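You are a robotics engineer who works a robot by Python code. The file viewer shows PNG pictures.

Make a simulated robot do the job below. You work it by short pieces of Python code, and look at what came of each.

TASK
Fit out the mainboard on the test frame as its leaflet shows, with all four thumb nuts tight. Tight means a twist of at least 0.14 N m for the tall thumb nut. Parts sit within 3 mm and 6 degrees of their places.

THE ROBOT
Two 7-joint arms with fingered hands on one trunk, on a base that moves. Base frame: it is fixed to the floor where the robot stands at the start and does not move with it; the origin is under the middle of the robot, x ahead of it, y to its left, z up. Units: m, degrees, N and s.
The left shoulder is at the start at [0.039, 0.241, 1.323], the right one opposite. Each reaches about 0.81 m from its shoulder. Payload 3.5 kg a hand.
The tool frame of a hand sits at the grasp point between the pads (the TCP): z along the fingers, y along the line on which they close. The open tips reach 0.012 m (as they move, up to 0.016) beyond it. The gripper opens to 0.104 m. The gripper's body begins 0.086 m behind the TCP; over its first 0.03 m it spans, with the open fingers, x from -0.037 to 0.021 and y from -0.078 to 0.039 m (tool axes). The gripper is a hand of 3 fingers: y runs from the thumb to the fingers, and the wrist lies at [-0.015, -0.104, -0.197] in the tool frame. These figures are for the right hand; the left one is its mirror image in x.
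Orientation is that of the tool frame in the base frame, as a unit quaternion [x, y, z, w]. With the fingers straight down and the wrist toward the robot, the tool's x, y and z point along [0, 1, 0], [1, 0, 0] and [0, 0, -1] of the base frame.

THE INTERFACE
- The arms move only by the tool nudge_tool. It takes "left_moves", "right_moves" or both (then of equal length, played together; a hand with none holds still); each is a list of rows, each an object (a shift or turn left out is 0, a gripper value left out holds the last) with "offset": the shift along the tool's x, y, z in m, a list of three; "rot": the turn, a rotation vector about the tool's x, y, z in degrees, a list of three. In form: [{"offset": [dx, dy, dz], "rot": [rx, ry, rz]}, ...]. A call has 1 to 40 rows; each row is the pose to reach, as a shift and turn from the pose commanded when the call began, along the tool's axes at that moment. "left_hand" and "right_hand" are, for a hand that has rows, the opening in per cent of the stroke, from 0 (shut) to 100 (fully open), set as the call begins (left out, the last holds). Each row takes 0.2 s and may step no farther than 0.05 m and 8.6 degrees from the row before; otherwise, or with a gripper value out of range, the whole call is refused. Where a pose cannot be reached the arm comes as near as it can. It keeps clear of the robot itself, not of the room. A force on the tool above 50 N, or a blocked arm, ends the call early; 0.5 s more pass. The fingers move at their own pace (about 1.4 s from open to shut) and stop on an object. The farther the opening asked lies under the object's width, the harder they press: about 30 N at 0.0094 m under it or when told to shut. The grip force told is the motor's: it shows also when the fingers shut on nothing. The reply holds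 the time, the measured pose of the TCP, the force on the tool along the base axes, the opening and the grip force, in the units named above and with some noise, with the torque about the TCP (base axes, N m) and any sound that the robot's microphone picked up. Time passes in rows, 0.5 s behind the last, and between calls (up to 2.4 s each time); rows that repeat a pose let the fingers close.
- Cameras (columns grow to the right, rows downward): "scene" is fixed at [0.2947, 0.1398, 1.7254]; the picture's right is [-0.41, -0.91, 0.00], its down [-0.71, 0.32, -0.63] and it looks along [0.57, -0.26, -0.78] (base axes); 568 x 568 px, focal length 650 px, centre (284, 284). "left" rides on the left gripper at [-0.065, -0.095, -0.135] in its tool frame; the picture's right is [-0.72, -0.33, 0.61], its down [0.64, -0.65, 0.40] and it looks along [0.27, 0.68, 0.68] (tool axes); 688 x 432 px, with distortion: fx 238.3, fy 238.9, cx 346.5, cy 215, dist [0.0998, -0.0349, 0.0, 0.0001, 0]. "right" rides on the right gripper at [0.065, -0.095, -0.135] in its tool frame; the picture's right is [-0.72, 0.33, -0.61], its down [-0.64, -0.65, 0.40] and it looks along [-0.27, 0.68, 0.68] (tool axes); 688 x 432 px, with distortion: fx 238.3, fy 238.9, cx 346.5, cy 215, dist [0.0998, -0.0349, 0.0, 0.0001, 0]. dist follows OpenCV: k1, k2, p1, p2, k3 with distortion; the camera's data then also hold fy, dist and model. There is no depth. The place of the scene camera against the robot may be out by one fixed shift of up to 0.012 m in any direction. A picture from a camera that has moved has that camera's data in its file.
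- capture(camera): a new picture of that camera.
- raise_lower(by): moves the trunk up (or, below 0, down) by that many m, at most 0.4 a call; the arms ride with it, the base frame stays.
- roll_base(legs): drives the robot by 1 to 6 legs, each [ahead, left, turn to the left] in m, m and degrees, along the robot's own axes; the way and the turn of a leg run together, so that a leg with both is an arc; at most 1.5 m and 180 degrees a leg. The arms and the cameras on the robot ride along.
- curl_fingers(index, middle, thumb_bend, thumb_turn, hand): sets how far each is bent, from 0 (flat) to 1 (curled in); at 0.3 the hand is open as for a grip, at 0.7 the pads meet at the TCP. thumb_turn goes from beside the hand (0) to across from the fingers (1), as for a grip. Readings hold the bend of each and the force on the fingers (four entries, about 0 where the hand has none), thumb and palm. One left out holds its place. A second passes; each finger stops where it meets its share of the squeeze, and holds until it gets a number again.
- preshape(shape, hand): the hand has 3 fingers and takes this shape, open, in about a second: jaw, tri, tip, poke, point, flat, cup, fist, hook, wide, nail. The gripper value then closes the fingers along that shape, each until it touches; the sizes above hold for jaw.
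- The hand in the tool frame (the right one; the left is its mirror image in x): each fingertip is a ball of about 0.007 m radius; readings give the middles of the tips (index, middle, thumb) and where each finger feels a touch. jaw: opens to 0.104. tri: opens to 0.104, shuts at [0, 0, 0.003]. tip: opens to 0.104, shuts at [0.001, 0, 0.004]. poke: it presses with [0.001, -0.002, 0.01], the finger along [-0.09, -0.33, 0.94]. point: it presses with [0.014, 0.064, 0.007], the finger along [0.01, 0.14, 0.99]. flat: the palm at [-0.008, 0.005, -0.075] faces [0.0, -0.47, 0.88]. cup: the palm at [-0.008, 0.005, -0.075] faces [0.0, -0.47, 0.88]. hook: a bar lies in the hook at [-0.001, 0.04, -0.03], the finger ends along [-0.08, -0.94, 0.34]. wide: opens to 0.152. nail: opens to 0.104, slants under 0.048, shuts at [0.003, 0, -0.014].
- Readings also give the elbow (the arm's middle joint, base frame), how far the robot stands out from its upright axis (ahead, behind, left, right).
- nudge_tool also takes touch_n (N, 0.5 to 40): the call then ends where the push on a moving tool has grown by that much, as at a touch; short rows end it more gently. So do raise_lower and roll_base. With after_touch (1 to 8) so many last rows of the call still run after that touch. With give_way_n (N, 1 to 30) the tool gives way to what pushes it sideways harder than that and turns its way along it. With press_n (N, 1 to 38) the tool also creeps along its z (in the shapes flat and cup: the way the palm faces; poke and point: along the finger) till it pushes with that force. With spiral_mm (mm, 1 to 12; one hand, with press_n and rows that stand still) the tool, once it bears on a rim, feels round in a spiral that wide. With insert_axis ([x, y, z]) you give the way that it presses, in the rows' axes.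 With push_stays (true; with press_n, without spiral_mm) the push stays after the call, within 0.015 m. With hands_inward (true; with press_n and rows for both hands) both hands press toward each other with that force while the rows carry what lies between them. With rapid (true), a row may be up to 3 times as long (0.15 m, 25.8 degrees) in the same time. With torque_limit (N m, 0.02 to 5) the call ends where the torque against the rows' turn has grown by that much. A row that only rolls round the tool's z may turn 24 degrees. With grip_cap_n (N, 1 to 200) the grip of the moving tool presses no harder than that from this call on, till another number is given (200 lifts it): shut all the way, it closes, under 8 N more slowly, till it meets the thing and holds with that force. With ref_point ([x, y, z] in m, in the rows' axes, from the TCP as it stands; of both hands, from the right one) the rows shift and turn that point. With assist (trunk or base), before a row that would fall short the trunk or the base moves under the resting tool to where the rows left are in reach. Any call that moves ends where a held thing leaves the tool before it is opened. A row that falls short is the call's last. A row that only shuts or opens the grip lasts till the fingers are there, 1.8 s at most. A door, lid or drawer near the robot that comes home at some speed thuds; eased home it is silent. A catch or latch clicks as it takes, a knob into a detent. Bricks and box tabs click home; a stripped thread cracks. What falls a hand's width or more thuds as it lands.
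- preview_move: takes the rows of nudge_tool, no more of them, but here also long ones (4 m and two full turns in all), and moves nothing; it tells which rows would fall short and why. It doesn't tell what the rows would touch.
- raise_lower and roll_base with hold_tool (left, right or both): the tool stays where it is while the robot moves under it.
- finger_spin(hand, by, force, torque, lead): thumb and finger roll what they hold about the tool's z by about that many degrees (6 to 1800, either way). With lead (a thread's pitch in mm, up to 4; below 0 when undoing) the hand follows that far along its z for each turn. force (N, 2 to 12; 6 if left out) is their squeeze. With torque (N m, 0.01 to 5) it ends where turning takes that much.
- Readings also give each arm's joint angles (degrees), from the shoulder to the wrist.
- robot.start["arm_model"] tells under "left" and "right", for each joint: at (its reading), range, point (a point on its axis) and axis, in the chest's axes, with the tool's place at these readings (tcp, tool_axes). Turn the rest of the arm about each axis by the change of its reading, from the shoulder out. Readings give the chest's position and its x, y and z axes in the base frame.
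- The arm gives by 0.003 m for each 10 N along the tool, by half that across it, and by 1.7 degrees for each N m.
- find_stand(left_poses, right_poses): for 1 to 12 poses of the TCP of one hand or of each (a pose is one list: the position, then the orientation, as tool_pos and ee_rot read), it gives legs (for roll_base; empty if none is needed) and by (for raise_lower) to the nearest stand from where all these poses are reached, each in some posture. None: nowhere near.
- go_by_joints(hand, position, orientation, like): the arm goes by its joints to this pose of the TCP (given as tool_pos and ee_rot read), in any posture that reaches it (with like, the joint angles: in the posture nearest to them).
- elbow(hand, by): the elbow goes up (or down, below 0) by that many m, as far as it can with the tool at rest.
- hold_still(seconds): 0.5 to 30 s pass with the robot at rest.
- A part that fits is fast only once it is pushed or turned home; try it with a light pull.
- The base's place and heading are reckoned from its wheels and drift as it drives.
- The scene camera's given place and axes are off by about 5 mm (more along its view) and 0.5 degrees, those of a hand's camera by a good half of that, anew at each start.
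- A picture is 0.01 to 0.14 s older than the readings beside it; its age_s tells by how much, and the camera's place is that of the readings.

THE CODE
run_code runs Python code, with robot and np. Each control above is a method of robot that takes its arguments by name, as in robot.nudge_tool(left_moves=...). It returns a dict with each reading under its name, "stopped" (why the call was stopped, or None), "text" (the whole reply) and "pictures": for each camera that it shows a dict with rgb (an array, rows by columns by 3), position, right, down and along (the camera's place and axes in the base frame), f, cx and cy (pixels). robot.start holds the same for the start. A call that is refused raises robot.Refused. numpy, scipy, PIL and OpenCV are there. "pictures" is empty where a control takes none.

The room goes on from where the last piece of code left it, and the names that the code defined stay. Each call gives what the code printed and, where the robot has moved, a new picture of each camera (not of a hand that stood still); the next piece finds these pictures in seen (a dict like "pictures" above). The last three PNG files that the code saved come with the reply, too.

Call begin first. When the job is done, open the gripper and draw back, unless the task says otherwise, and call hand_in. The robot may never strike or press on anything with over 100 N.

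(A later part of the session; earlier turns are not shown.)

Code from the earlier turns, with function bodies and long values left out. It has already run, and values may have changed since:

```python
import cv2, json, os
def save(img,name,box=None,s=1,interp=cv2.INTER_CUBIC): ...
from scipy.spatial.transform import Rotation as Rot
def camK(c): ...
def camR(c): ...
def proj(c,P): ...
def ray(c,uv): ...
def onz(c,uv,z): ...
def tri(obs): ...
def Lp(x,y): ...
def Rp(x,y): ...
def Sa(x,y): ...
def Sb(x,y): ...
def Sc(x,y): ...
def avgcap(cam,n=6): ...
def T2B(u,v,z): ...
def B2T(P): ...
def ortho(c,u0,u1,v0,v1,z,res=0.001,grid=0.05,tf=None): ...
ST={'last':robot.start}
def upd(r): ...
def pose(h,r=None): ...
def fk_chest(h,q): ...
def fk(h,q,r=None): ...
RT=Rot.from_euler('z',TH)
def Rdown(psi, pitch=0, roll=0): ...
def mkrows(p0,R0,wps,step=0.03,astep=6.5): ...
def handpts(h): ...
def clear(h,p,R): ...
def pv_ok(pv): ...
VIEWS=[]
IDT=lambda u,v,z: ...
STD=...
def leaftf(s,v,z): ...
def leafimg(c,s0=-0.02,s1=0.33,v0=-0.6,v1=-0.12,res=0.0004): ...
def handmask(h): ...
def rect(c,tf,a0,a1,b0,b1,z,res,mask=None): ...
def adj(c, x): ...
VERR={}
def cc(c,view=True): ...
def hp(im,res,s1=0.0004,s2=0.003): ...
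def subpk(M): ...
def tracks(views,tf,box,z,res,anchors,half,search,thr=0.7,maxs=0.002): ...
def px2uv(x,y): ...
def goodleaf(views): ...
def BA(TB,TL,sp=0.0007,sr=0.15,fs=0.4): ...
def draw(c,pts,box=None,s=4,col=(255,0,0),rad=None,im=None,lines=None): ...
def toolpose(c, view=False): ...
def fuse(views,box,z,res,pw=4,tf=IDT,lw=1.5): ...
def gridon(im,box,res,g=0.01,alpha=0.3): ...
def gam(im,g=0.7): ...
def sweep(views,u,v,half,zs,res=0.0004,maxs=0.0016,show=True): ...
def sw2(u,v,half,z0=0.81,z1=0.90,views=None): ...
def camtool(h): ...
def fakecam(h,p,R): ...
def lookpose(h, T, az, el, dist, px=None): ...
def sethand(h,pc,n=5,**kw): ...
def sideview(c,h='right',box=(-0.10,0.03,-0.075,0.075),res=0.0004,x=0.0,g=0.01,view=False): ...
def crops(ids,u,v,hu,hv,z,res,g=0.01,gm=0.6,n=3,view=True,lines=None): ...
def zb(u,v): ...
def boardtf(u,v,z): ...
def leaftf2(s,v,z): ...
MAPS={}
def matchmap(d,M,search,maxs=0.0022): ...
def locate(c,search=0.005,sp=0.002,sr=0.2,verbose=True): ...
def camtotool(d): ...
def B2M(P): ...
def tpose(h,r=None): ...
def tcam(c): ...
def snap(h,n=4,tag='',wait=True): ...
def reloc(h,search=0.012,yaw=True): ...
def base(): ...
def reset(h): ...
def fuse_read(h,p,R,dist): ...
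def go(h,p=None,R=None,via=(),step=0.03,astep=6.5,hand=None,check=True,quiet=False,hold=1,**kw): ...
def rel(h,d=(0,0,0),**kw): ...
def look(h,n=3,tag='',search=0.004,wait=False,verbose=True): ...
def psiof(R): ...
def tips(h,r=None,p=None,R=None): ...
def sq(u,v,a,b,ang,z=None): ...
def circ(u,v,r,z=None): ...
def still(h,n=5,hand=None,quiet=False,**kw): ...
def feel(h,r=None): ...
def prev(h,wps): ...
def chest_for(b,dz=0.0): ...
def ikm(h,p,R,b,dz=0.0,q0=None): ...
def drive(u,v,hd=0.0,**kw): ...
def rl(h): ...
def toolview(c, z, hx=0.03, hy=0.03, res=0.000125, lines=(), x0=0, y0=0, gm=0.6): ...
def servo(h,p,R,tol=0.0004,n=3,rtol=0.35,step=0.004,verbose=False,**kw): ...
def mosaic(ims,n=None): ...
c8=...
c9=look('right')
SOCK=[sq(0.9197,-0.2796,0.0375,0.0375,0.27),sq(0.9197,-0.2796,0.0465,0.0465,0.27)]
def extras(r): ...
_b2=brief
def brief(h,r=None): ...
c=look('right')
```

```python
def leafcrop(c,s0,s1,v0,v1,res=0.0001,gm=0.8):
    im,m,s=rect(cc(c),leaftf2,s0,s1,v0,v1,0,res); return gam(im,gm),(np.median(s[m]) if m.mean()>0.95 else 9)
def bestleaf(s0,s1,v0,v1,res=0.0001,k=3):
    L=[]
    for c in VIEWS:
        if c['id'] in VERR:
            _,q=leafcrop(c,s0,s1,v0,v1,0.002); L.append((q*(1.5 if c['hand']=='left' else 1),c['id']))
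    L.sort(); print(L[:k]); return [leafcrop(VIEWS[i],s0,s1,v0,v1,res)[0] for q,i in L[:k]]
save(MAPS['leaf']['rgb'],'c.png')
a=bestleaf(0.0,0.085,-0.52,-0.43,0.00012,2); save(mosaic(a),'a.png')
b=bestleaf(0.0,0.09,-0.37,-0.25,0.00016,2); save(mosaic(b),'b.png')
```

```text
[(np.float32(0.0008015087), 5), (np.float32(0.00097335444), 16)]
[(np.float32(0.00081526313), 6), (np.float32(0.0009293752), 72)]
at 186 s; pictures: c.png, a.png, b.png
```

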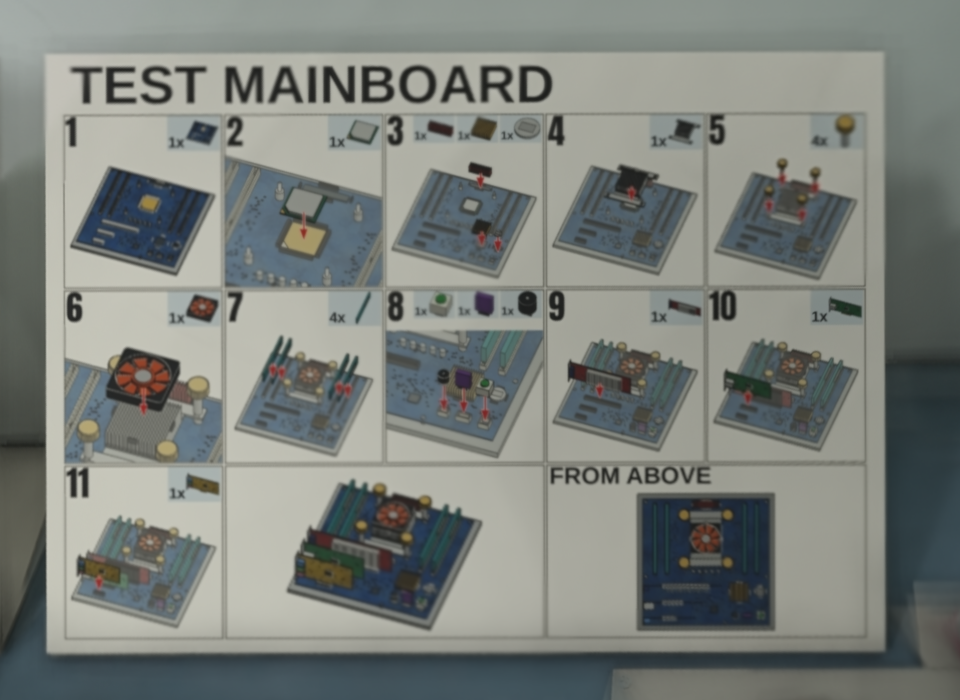

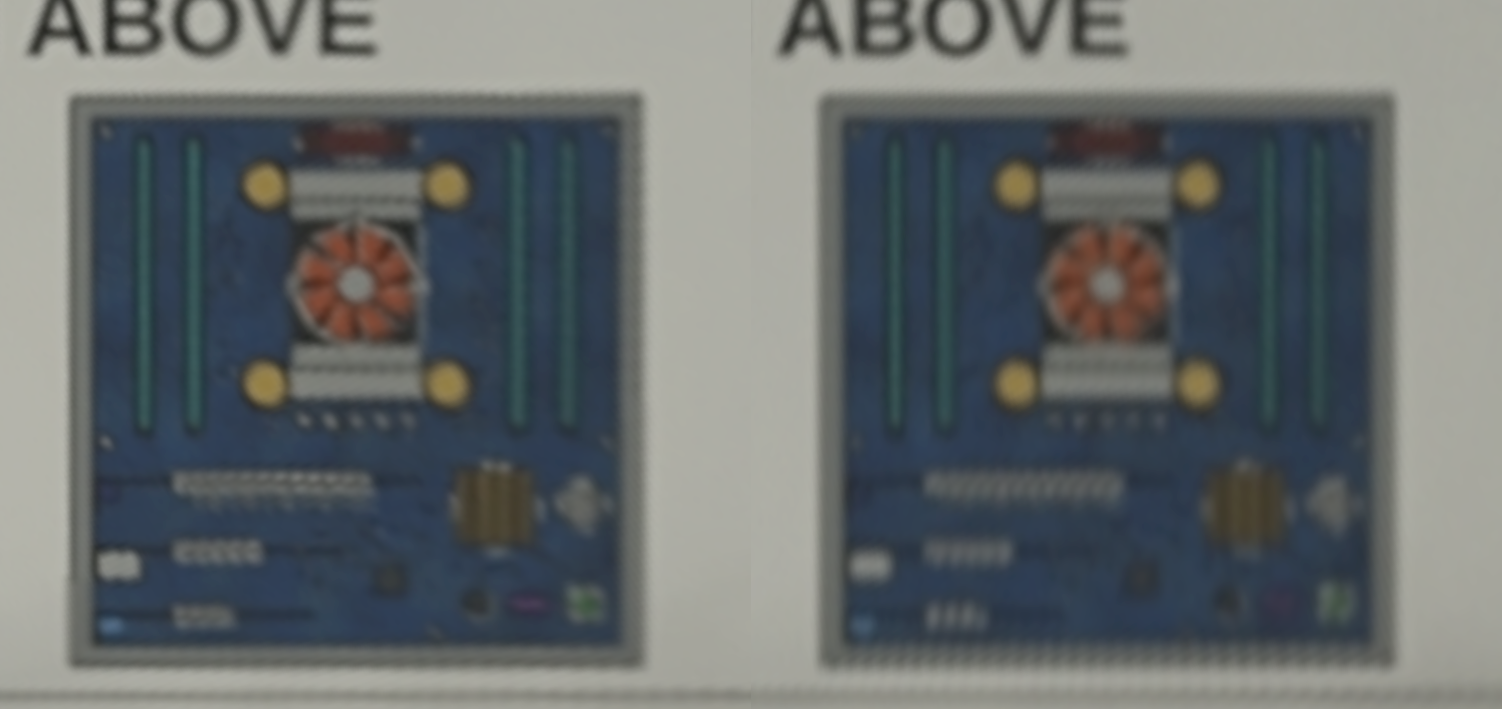

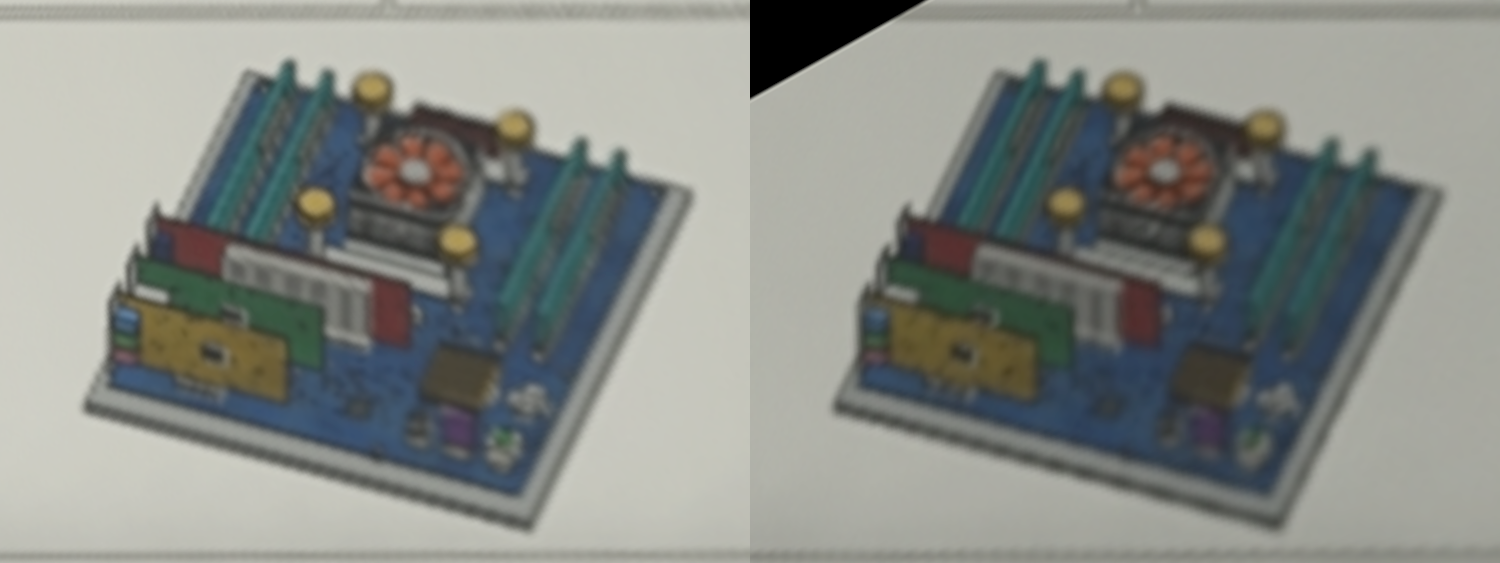

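```python
save(crops([10,13,72,24,11,27],0.986,-0.2795,0.016,0.038,0.8436,0.000105,n=2),'a.png')
save(crops([12,14,29,26],0.818,-0.360,0.028,0.044,0.8436,0.00012,n=2),'b.png')
save(crops([14,29,57,63,12,22],0.791,-0.487,0.02,0.038,0.840,0.000105,n=2),'c.png')
```

```text
at 186 s; pictures: a.png, b.png, c.png
```

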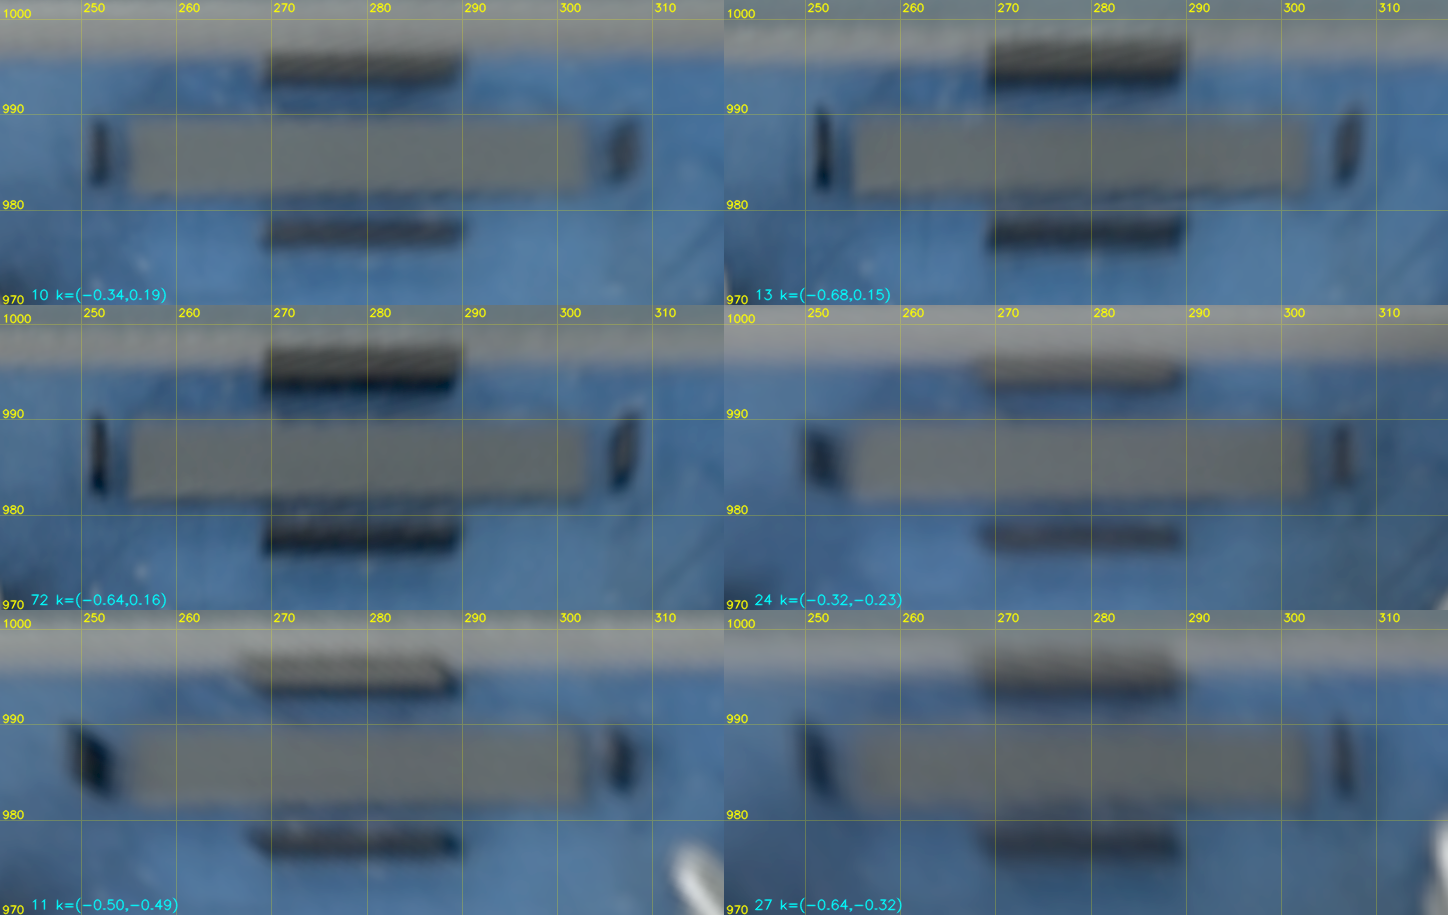

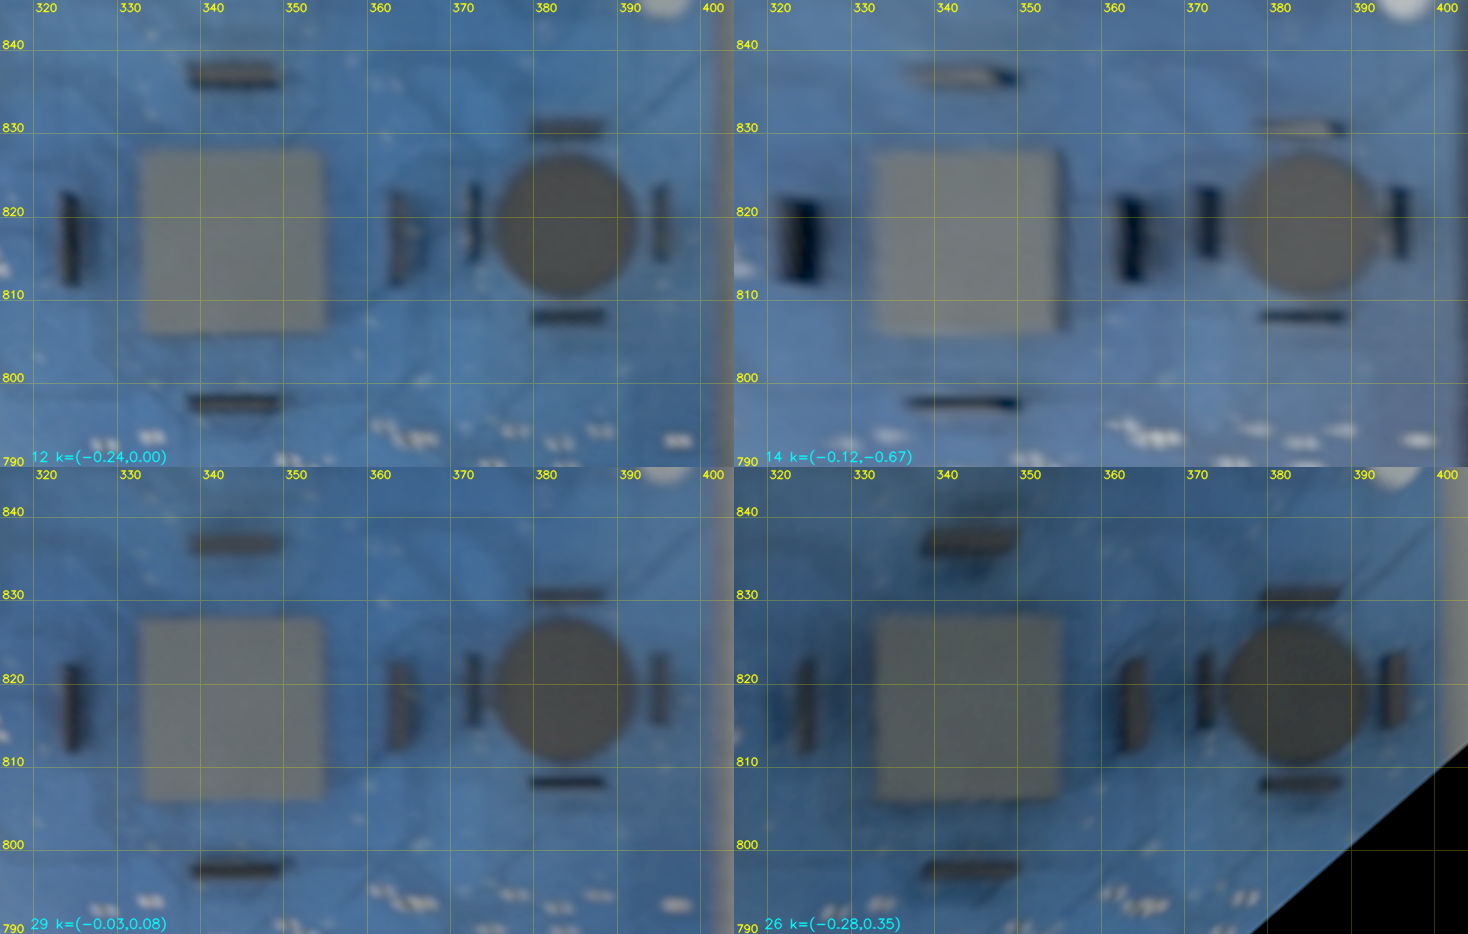

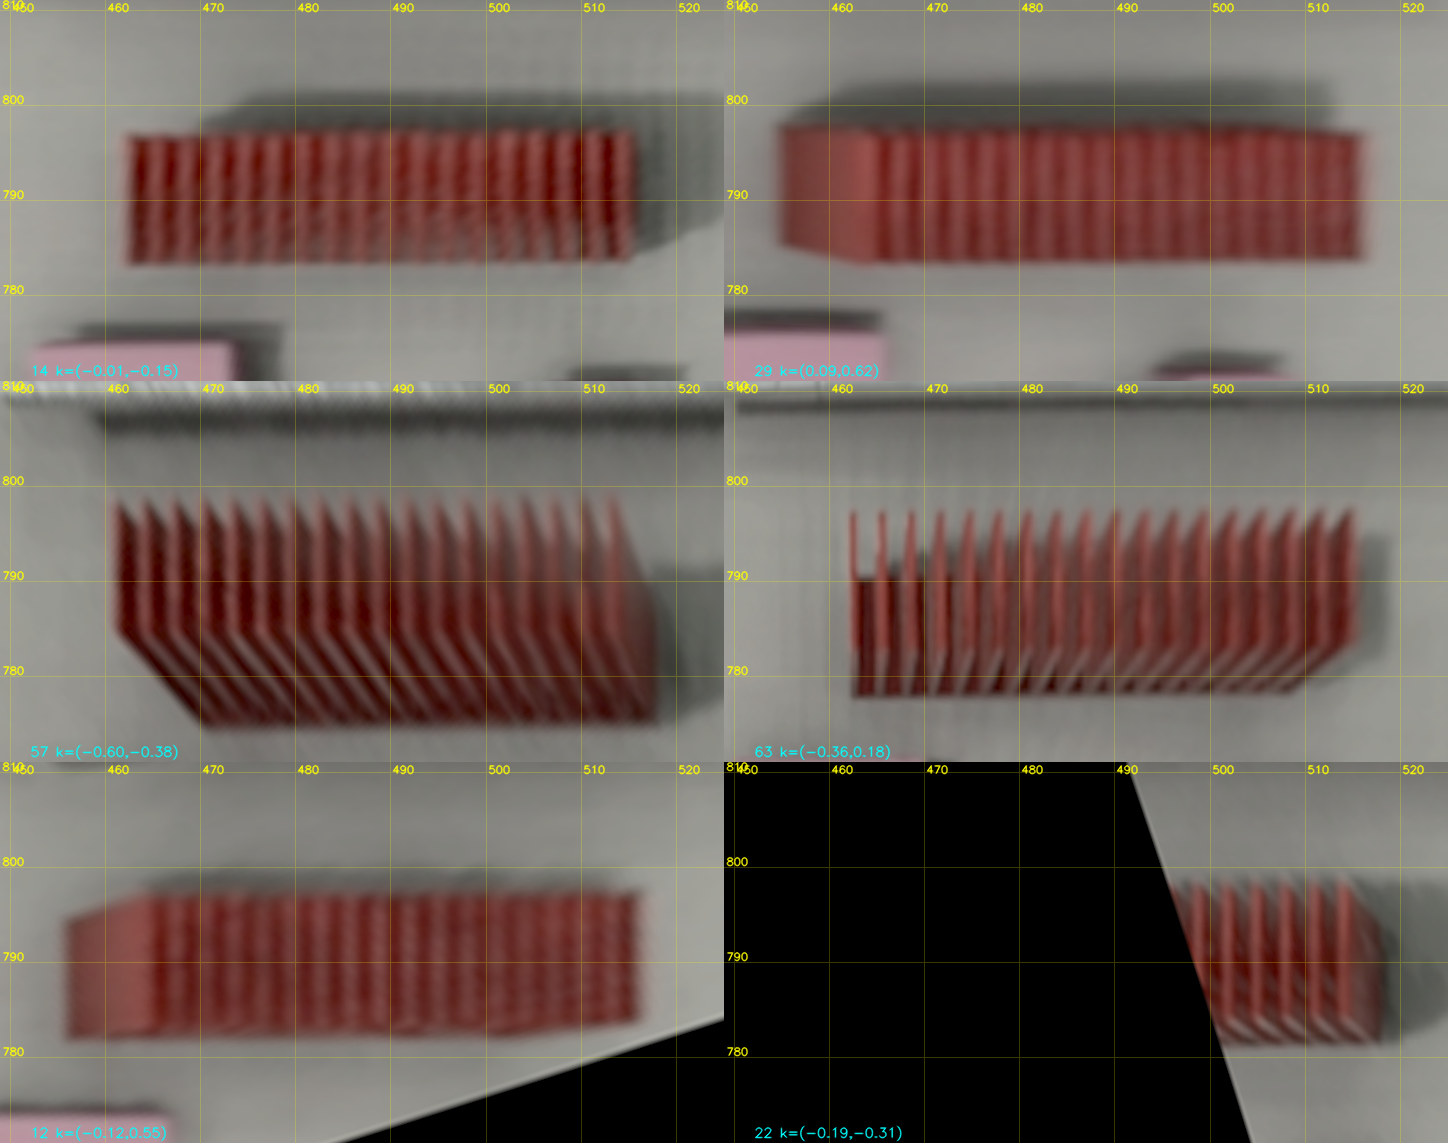

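```python
save(crops([14,15,63,22],0.869,-0.492,0.062,0.06,0.833,0.00019,n=2,gm=0.8),'a.png')
save(crops([14,15,63,22],0.869,-0.492,0.062,0.06,0.857,0.00019,n=2,gm=0.8),'b.png')
save(mosaic([crops([17,18,19],0.995,-0.752,0.03,0.03,0.834,0.000125),crops([16,17,19],0.917,-0.612,0.03,0.03,0.825,0.000125)],1),'c.png')
```

```text
at 186 s; pictures: a.png, b.png, c.png
```

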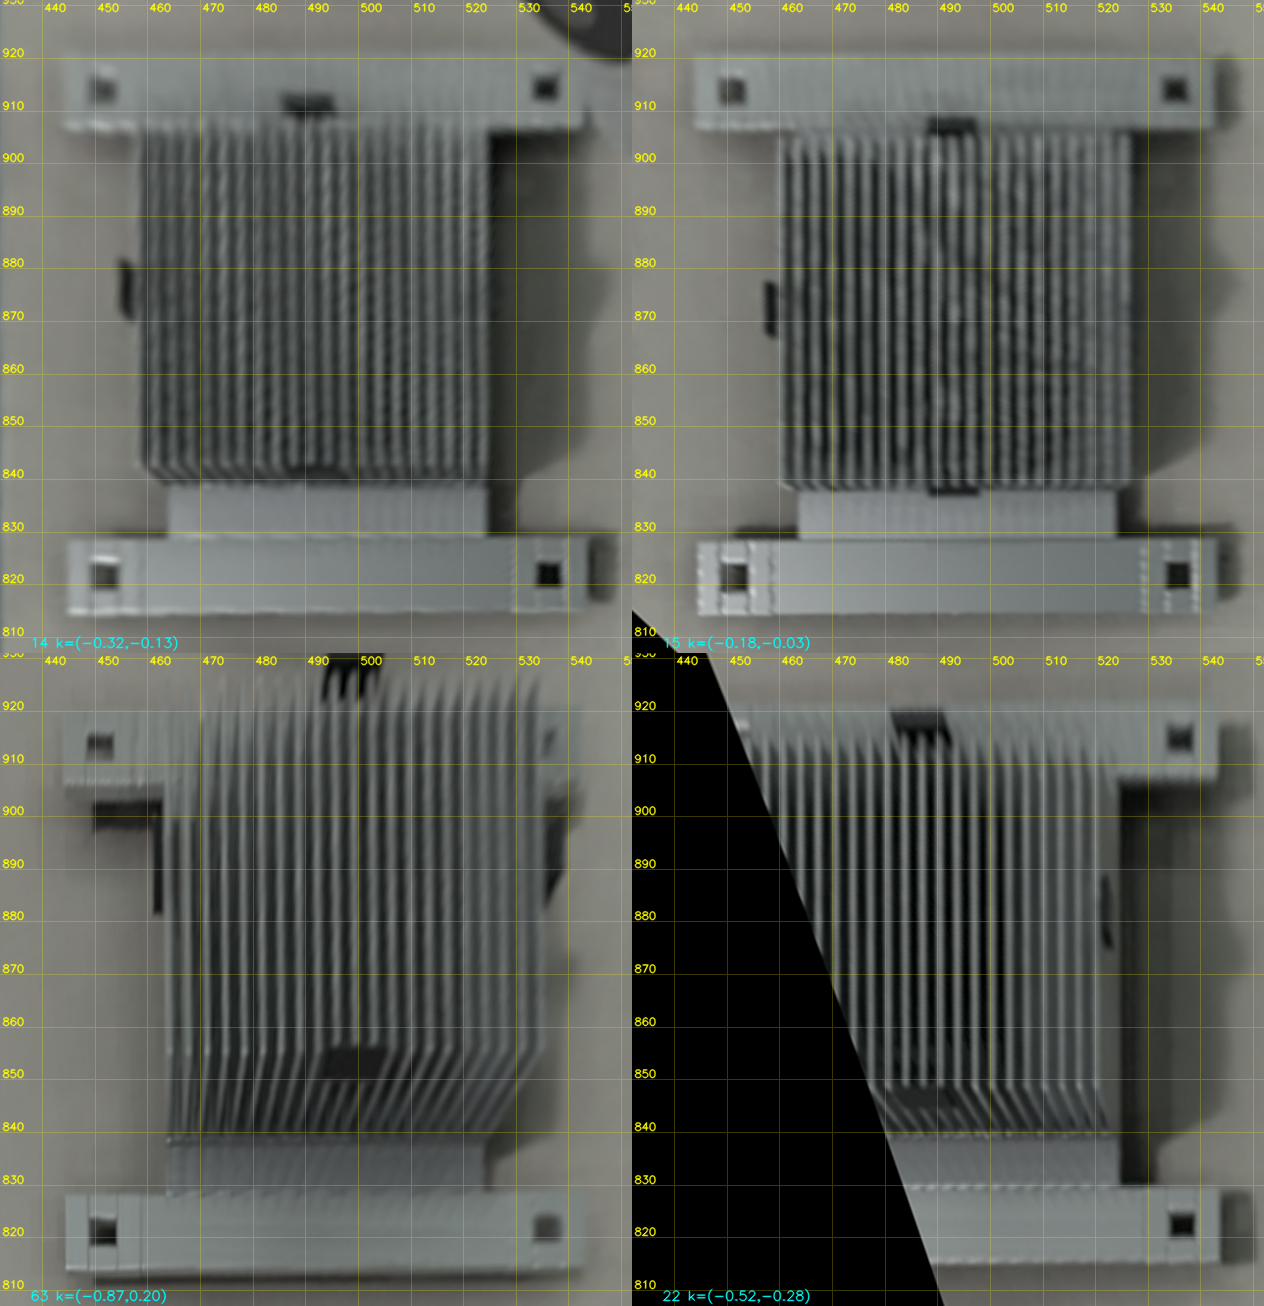

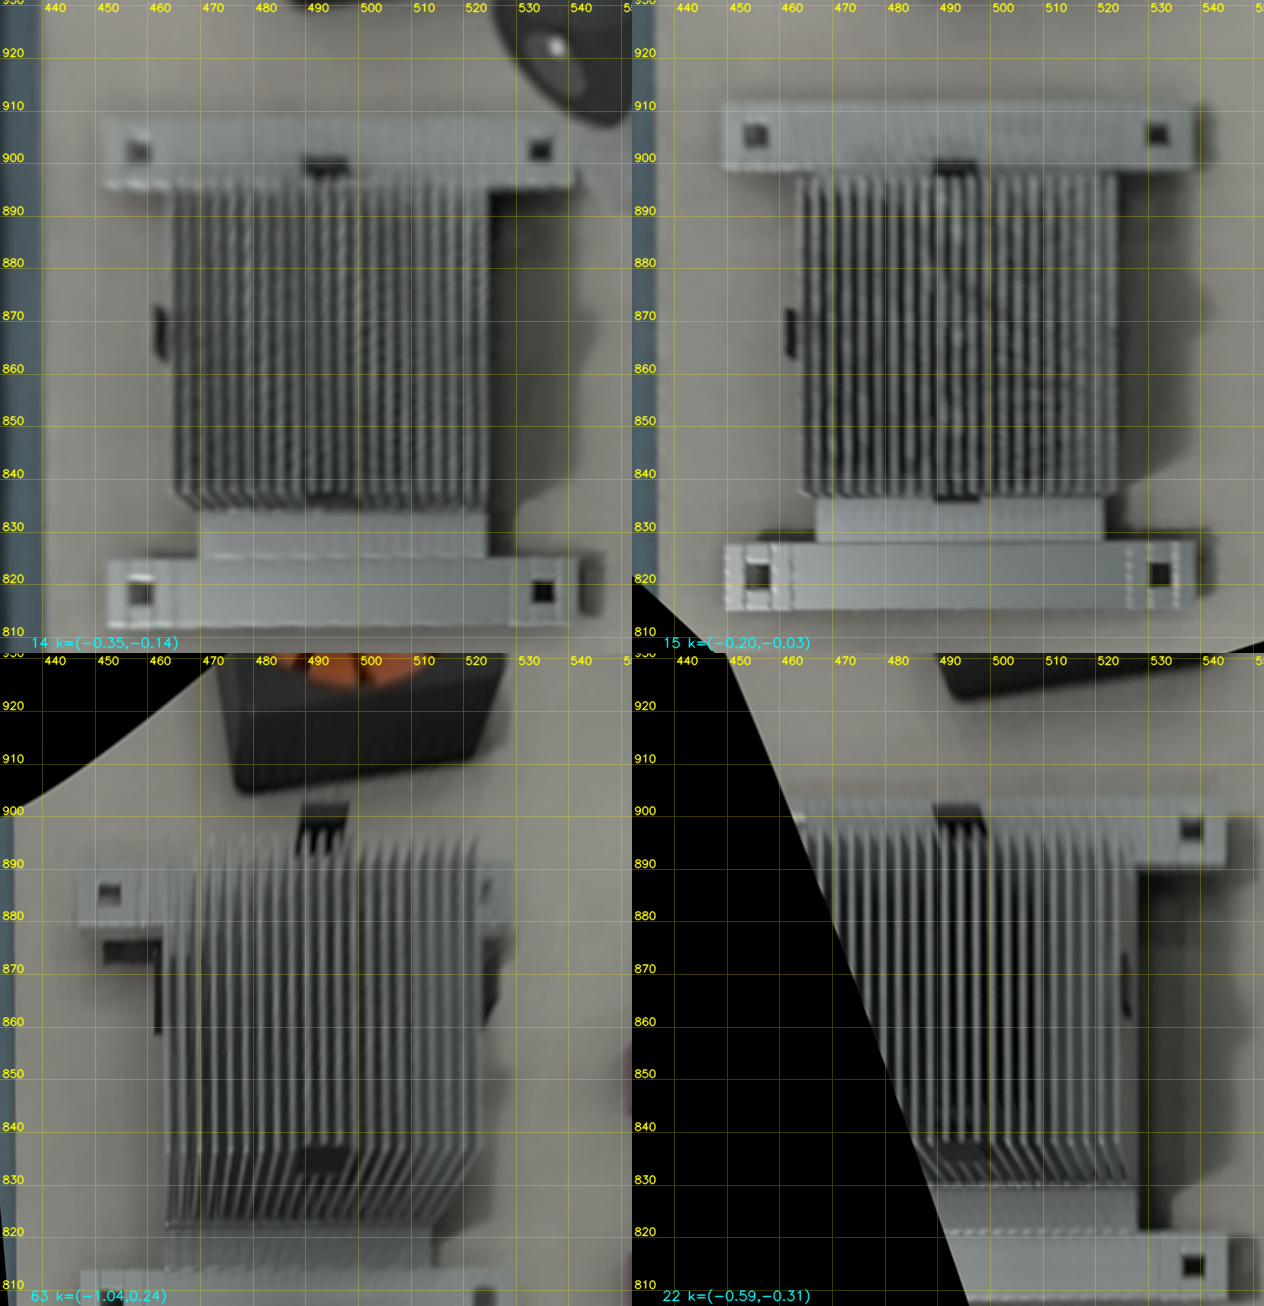

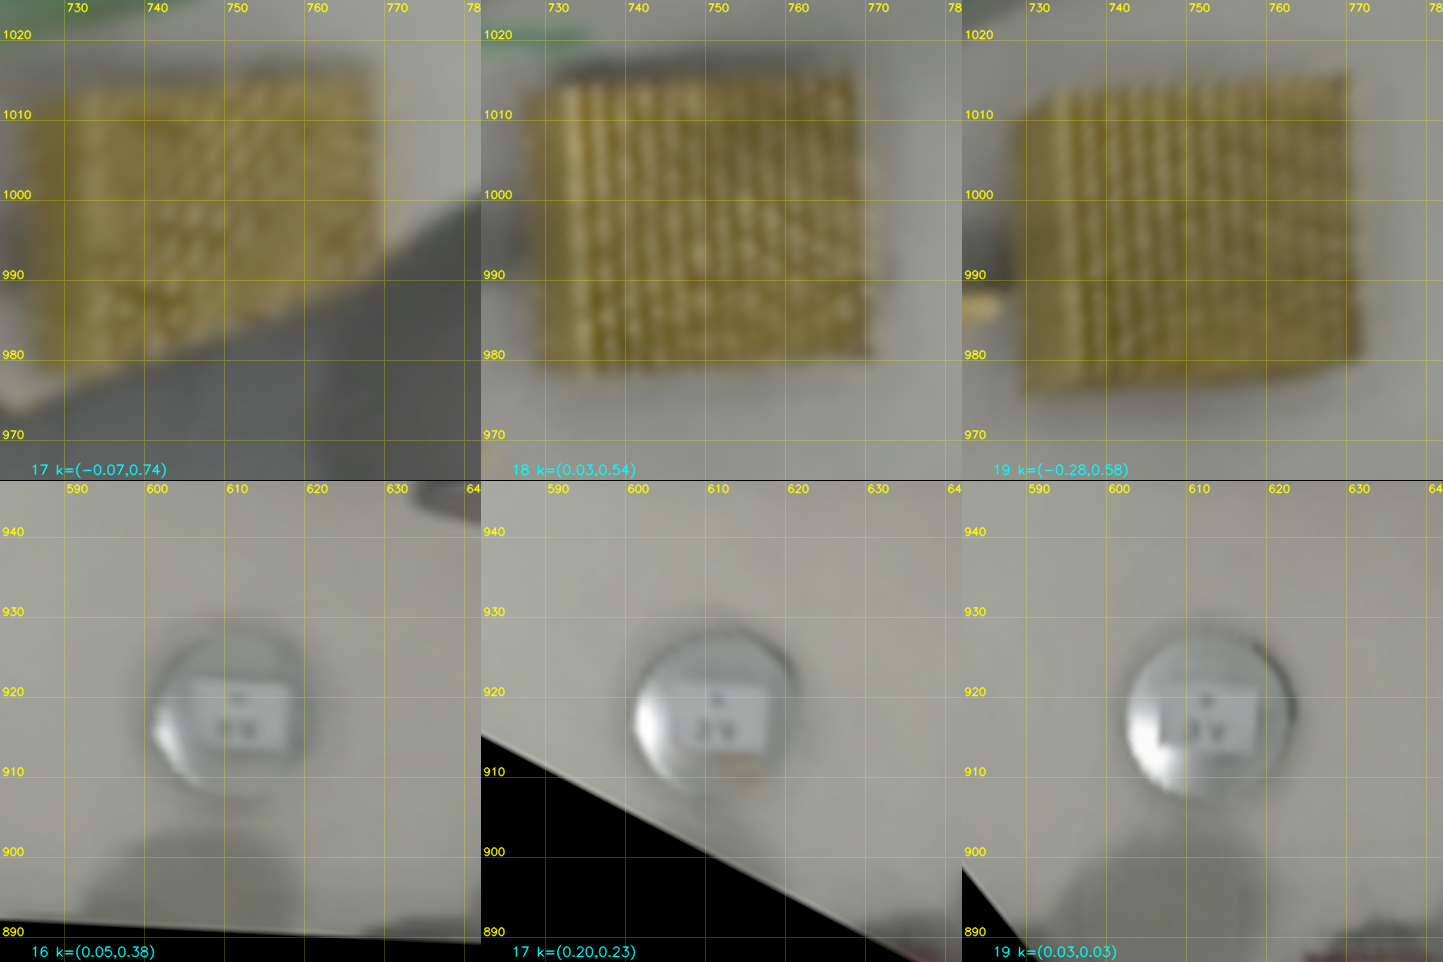

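```python
r=go('right',[0.88,-0.32,0.93],Rdown(0),hand=20)
drive(0.415,-0.19)
c=rl('right'); print(base())
r=go('right',[0.7903,-0.4882,0.88],Rdown(0.27)); c=look('right')
c=servo('right',[0.7898,-0.4882,0.860],Rdown(0.27),tol=0.001,verbose=True); feel('right')
save(crops([c],0.791,-0.487,0.03,0.045,0.8415,0.000105,n=1,lines=[sq(0.7903,-0.4882,0.014,0.052,0.27)]),'a.png')
```

```text
r p=[ 881.9 -319.   930. ] psi=-0.1 z=[-0.004  0.002] F=[ 0.2 -0.1 -0.4] T=[-0.02  0.02  0.02] op=20.7 gf=0.0 elb=[ 0.55 -0.49  1.11] q=[19, 42, -32, 111, 21, -70, 41]
base [ 0.417 -0.188 -0.006] None [0.582, 0.24, 0.474, 0.509] {}
locate 73 r [18, 54] inl 69 med 0.08 dTCP mm [-2.28  0.95  0.1 ] drot [ 0.04 -0.02 -0.08]
[ 0.4155 -0.1864 -0.0888]
r p=[ 789.7 -486.5  879.2] psi=0.3 z=[0.    0.003] F=[-0.2 -0.  -0.6] T=[ 0.02 -0.02 -0.02] op=20.8 gf=0.1 elb=[ 0.46 -0.66  1.13] q=[-3, 53, -27, 118, 14, -55, 48]
locate 74 r [16, 39] inl 53 med 0.10 dTCP mm [ 0.64 -1.89 -0.57] drot [ 0.01 -0.05  0.08]
  vis p [ 791.28 -488.2   879.58] est err [-1.1   0.36  0.25] psi 0.36 [0.0023 0.0054]
locate 75 r [14, 29] inl 41 med 0.14 dTCP mm [-0.5   1.29 -0.1 ] drot [ 0.15 -0.03  0.16]
  vis p [ 788.62 -489.01  861.32] est err [ 0.95  0.81 -1.18] psi 0.40 [-0.0054 -0.0012]
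locate 76 r [13, 31] inl 42 med 0.12 dTCP mm [ 0.3  -0.32 -0.47] drot [ 0.07 -0.04  0.1 ]
  vis p [ 789.57 -488.33  860.34] est err [ 0.08  0.25 -0.41] psi -0.12 [ 0.0008 -0.0072]
locate 77 r [15, 30] inl 42 med 0.11 dTCP mm [-0.33 -0.71 -1.71] drot [-0.02 -0.01  0.16]
  vis p [ 789.66 -487.89  860.33] est err [ 0.   -0.15 -0.4 ] psi 0.41 [0.0018 0.0049]
servo 3 p [ 789.66 -487.89  860.33] err [-0.14  0.31  0.33] rot [ 0.28 -0.1   0.14] F [ 0.5 -0.3  0.3]
  tips [[6.0, 16.4, 4.5], [-10.7, 18.4, 3.9], [0.2, -18.5, 2.2]] ff [0.1, 0.0, 0.1, 0.0, 0.0, 0.0]
at 195 s; pictures: scene, right, left, a.png
```

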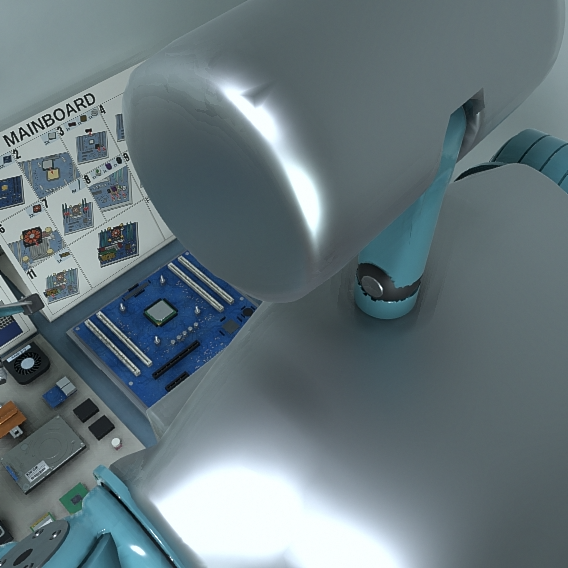

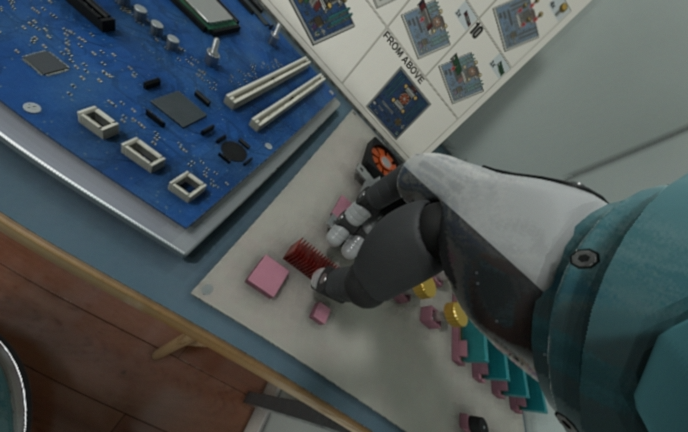

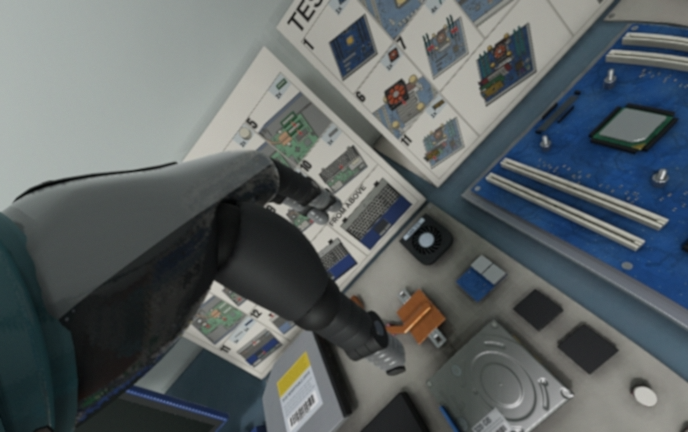

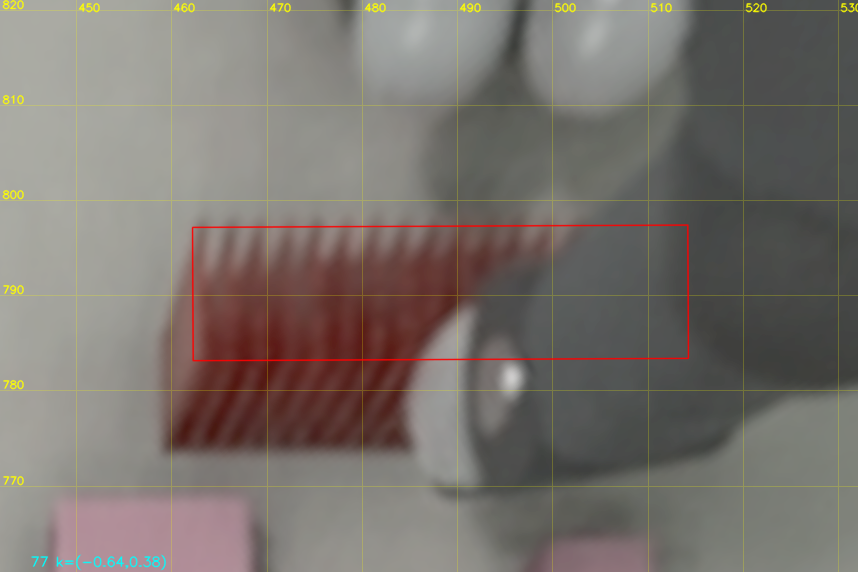

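```python
r=go('right',[0.7902,-0.4882,0.8385],Rdown(0.27),step=0.003,touch_n=3,hold=0); c=look('right')
r=still('right',7,hand=0,grip_cap_n=12)
cg=look('right')
r=rel('right',(0,0,0.03),step=0.006); feel('right'); c=look('right')
pg,Rg=camtotool(cc(cg)); top=Rg.inv().apply(np.array([0.7903,-0.4882,0.8415])-pg); print('top centre in tool',top*1e3)
save(mosaic([toolview(k,top[2],0.035,0.025,0.0001,lines=[sq(top[1],top[0],0.014,0.052,0)]) for k in (cg,c)]),'a.png')
```

```text
r p=[ 789.5 -487.1  838.2] psi=0.3 z=[-0.001  0.002] F=[-0.8 -0.5  0.2] T=[-0.01 -0.02  0.01] op=20.8 gf=0.2 elb=[ 0.46 -0.64  1.11] q=[-3, 48, -29, 111, 10, -50, 47]
locate 78 r [8, 26] inl 31 med 0.12 dTCP mm [ 0.43 -1.15 -0.45] drot [ 0.12 -0.11  0.06]
  vis p [ 789.94 -488.06  837.12] est err [ 0.2  -0.05  1.36] psi 0.39 [0.002  0.0051]
r p=[ 789.4 -487.2  838.1] psi=0.3 z=[-0.003  0.   ] F=[-0.1  0.4 -0.1] T=[-0.    0.02 -0.03] op=12.3 gf=12.4 elb=[ 0.46 -0.64  1.11] q=[-3, 48, -29, 111, 10, -50, 47] {'right_touch': [[0.0062, 0.0076, 0.003], [-0.0098, 0.0075, 0.004], [0.0001, -0.0061, 0.0029]]} meanF=[ 0.  -0.1  0. ]
  tips [[5.4, 13.1, 3.0], [-10.0, 12.3, 3.7], [-0.3, -11.0, 2.2]] ff [6.4, 4.4, 0.0, 0.1, 10.8, 0.1]
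locate 79 r [8, 25] inl 31 med 0.13 dTCP mm [ 0.45 -1.12 -0.46] drot [ 0.12 -0.11  0.06]
  vis p [ 789.82 -488.07  837.  ] est err [0.13 0.02 0.12] psi 0.37 [0.0018 0.0048]
r p=[ 788.4 -486.9  867.8] psi=0.3 z=[-0.001  0.002] F=[-0.5 -0.  -0.1] T=[0.01 0.04 0.02] op=12.3 gf=12.3 elb=[ 0.46 -0.66  1.12] q=[-3, 51, -27, 116, 13, -54, 48] {'right_touch': [[0.0062, 0.0079, 0.0037], [-0.0099, 0.0066, 0.0041], [-0.0001, -0.0059, 0.0025]]}
  tips [[5.4, 13.1, 3.0], [-10.0, 12.3, 3.7], [-0.3, -11.0, 2.2]] ff [6.4, 4.4, 0.0, 0.0, 10.7, 0.0]
locate 80 r [15, 35] inl 48 med 0.13 dTCP mm [-0.64 -1.22  0.02] drot [ 0.01 -0.05  0.09]
  vis p [ 789.74 -487.51  866.96] est err [-0.04 -0.46  0.11] psi 0.37 [0.0012 0.0054]
top centre in tool [-0.1092  0.4888 -4.5035]
at 201 s; pictures: scene, right, a.png
```

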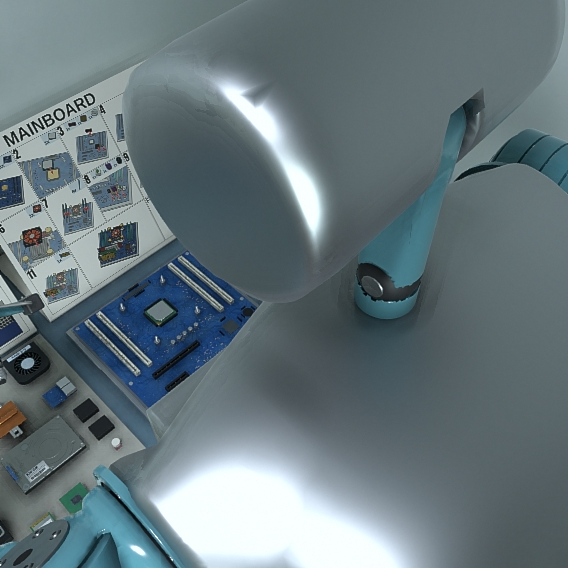

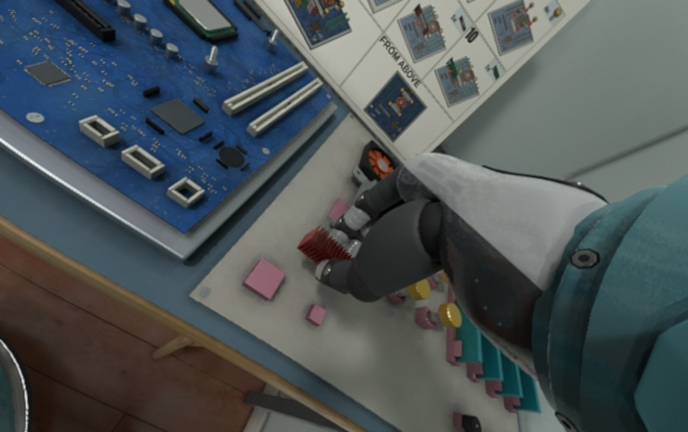

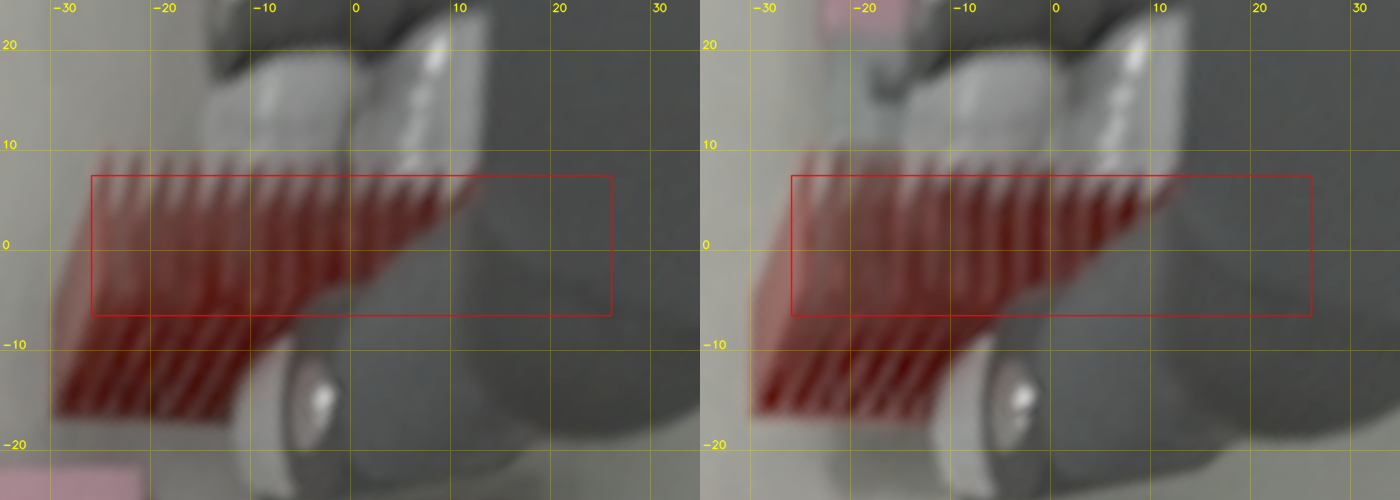

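```python
def boxlines(c,s,R):
    # c = centre of top face, s=(du,dv,h)
    a,b,h=s; P=lambda x,y,z: np.array(c)+R.apply([x*a/2,y*b/2,-z*h])
    L=[[P(1,1,z),P(1,-1,z),P(-1,-1,z),P(-1,1,z),P(1,1,z)] for z in(0,1)]
    return L+[[P(x,y,0),P(x,y,1)] for x in(1,-1) for y in(1,-1)]
def RZ(a): return Rot.from_euler('z',a,degrees=True)
def zoom(c,T,w=0.045,size=640,lines=None,pts=(),gm=0.65,col=(0,255,0),rad=None):
    # virtual pinhole view aimed at T, upright; w = half width at T
    d=cc(c); T=np.array(T,float); a=T-d['position']; D=np.linalg.norm(a); a/=D
    rt=np.cross(a,[0,0,1.]); 
    if np.linalg.norm(rt)<0.15: rt=np.array([0,-1.,0]); rt=rt-a*(rt@a)
    rt/=np.linalg.norm(rt); dn=np.cross(a,rt); f=size/2/(w/D)
    X,Y=np.meshgrid(np.arange(size)-size/2+.5,np.arange(size)-size/2+.5)
    P=d['position']+(a+X[...,None]/f*rt+Y[...,None]/f*dn).reshape(-1,3)*D
    uv=proj(d,P).astype(np.float32).reshape(size,size,2)
    im=gam(cv2.remap(c['rgb'],uv[...,0],uv[...,1],cv2.INTER_CUBIC),gm)
    vc=dict(position=d['position'],right=rt,down=dn,along=a,f=f,cx=size/2-.5,cy=size/2-.5); ST.setdefault('vc',{})[c['id']]=vc
    ov=draw(vc,np.array(pts),(0,0,size,size),1,col=col,im=im.copy(),lines=lines,rad=rad)
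    im=cv2.addWeighted(ov,0.6,im,0.4,0); cv2.putText(im,str(c['id']),(4,14),0,0.5,(0,255,255),1); return im
def held(c,off,yaw,tilt=(0,0)):
    # part frame from a right/left tool pose: off in tool axes, yaw = part psi - tool psi
    p,R=camtotool(cc(c)) if isinstance(c,dict) else c
    return p+R.apply(off), R*Rdown(0).inv()*Rot.from_rotvec(np.radians([tilt[0],tilt[1],0]))*RZ(yaw)
def tcp_for(P,psi,off,yaw,tilt=(0,0)):
    R=RZ(psi)*(Rot.from_rotvec(np.radians([tilt[0],tilt[1],0]))*RZ(yaw)).inv()*Rdown(0); return np.array(P)-R.apply(off),R
off=np.array([-0.001,0.0012,-0.005]); yaw=-2.3
r=go('right',[0.80,-0.47,0.90],Rdown(0),step=0.015)
p,R=tcp_for([0.9858,-0.2791,0.864+0.035],0.27,off,yaw)
r=go('right',p,R,step=0.02); c=look('right')
pl,Rl=lookpose('left',[0.9858,-0.2791,0.86],-70,35,0.22,(480,130)); print(pl,psiof(Rl),clear('left',pl,Rl))
```

```text
r p=[ 797.3 -468.7  900. ] psi=-0.1 z=[-0.002 -0.011] F=[ 0.7 -0.2  0.6] T=[-0.01  0.01  0.  ] op=12.3 gf=12.2 elb=[ 0.48 -0.65  1.12] q=[1, 50, -28, 121, 14, -63, 48] {'right_touch': [[0.0051, 0.0077, 0.0022], [-0.0102, 0.0064, 0.0036], [0.0002, -0.0064, 0.0029]]}
r p=[ 984.5 -278.6  891.3] psi=2.5 z=[ 0.005 -0.004] F=[-0.1 -0.3  0. ] T=[-0.01  0.04 -0.01] op=11.9 gf=12.1 elb=[ 0.65 -0.45  1.09] q=[38, 8, -43, 72, 6, -64, 38] {'right_touch': [[0.0061, 0.0083, 0.0031], [-0.0098, 0.0073, 0.0028], [0.0006, -0.0078, 0.003]]}
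locate 81 r [6, 39] inl 43 med 0.09 dTCP mm [-0.33 -0.11 -0.75] drot [-0.01  0.07  0.04]
  vis p [ 986.28 -277.83  891.87] est err [-1.74 -0.56  0.58] psi 2.35 [ 0.0051 -0.003 ]
[ 1.0442 -0.1538  0.8727] -45.06235023500073 {'leaf': -0.037, 'wall': 0.619, 'low': 0.845}
at 205 s; pictures: scene, right
```

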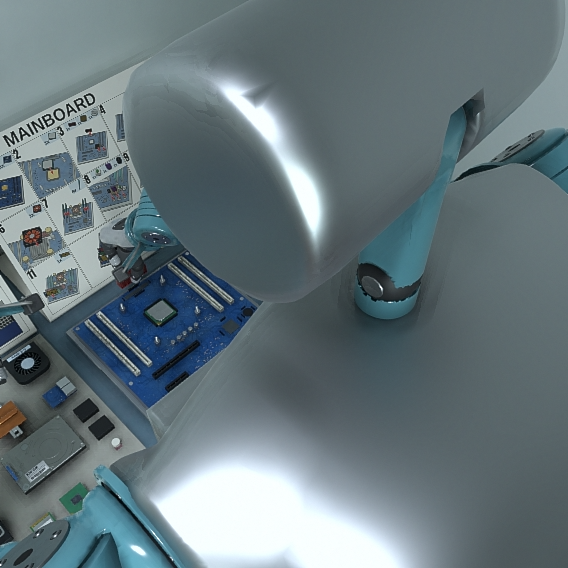

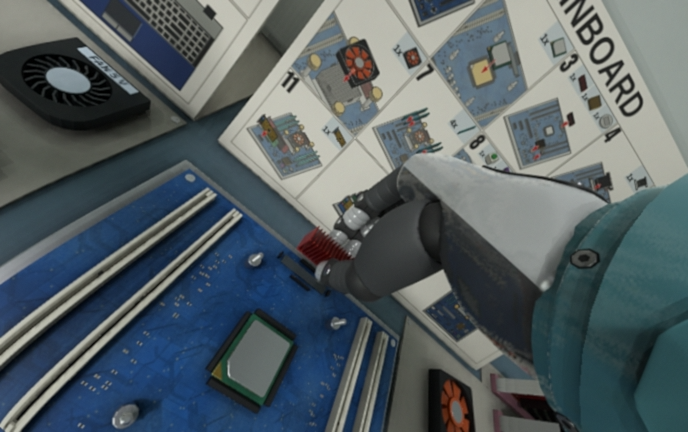

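```python
SEAT=np.array([0.9858,-0.2791,0.864])
p,R=tcp_for(SEAT+[0,0,0.006],0.27,off,yaw)
c=servo('right',p,R,tol=0.0007)
P,Rp=held(c,off,yaw)
save(mosaic([zoom(c,SEAT-[0,0,0.012],0.04,700,boxlines(P,(0.014,0.052,0.02),Rp)+[sq(0.9858,-0.2791,0.008,0.048,0.27,0.844)]),zoom(c,SEAT-[0,0,0.012],0.04,700)]),'a.png')
```

```text
servo 3 p [ 984.98 -278.01  865.14] err [0.43 0.15 0.14] rot [ 0.54  0.12 -0.02] F [-0.1 -0.1 -0.5]
at 208 s; pictures: scene, right, a.png
```

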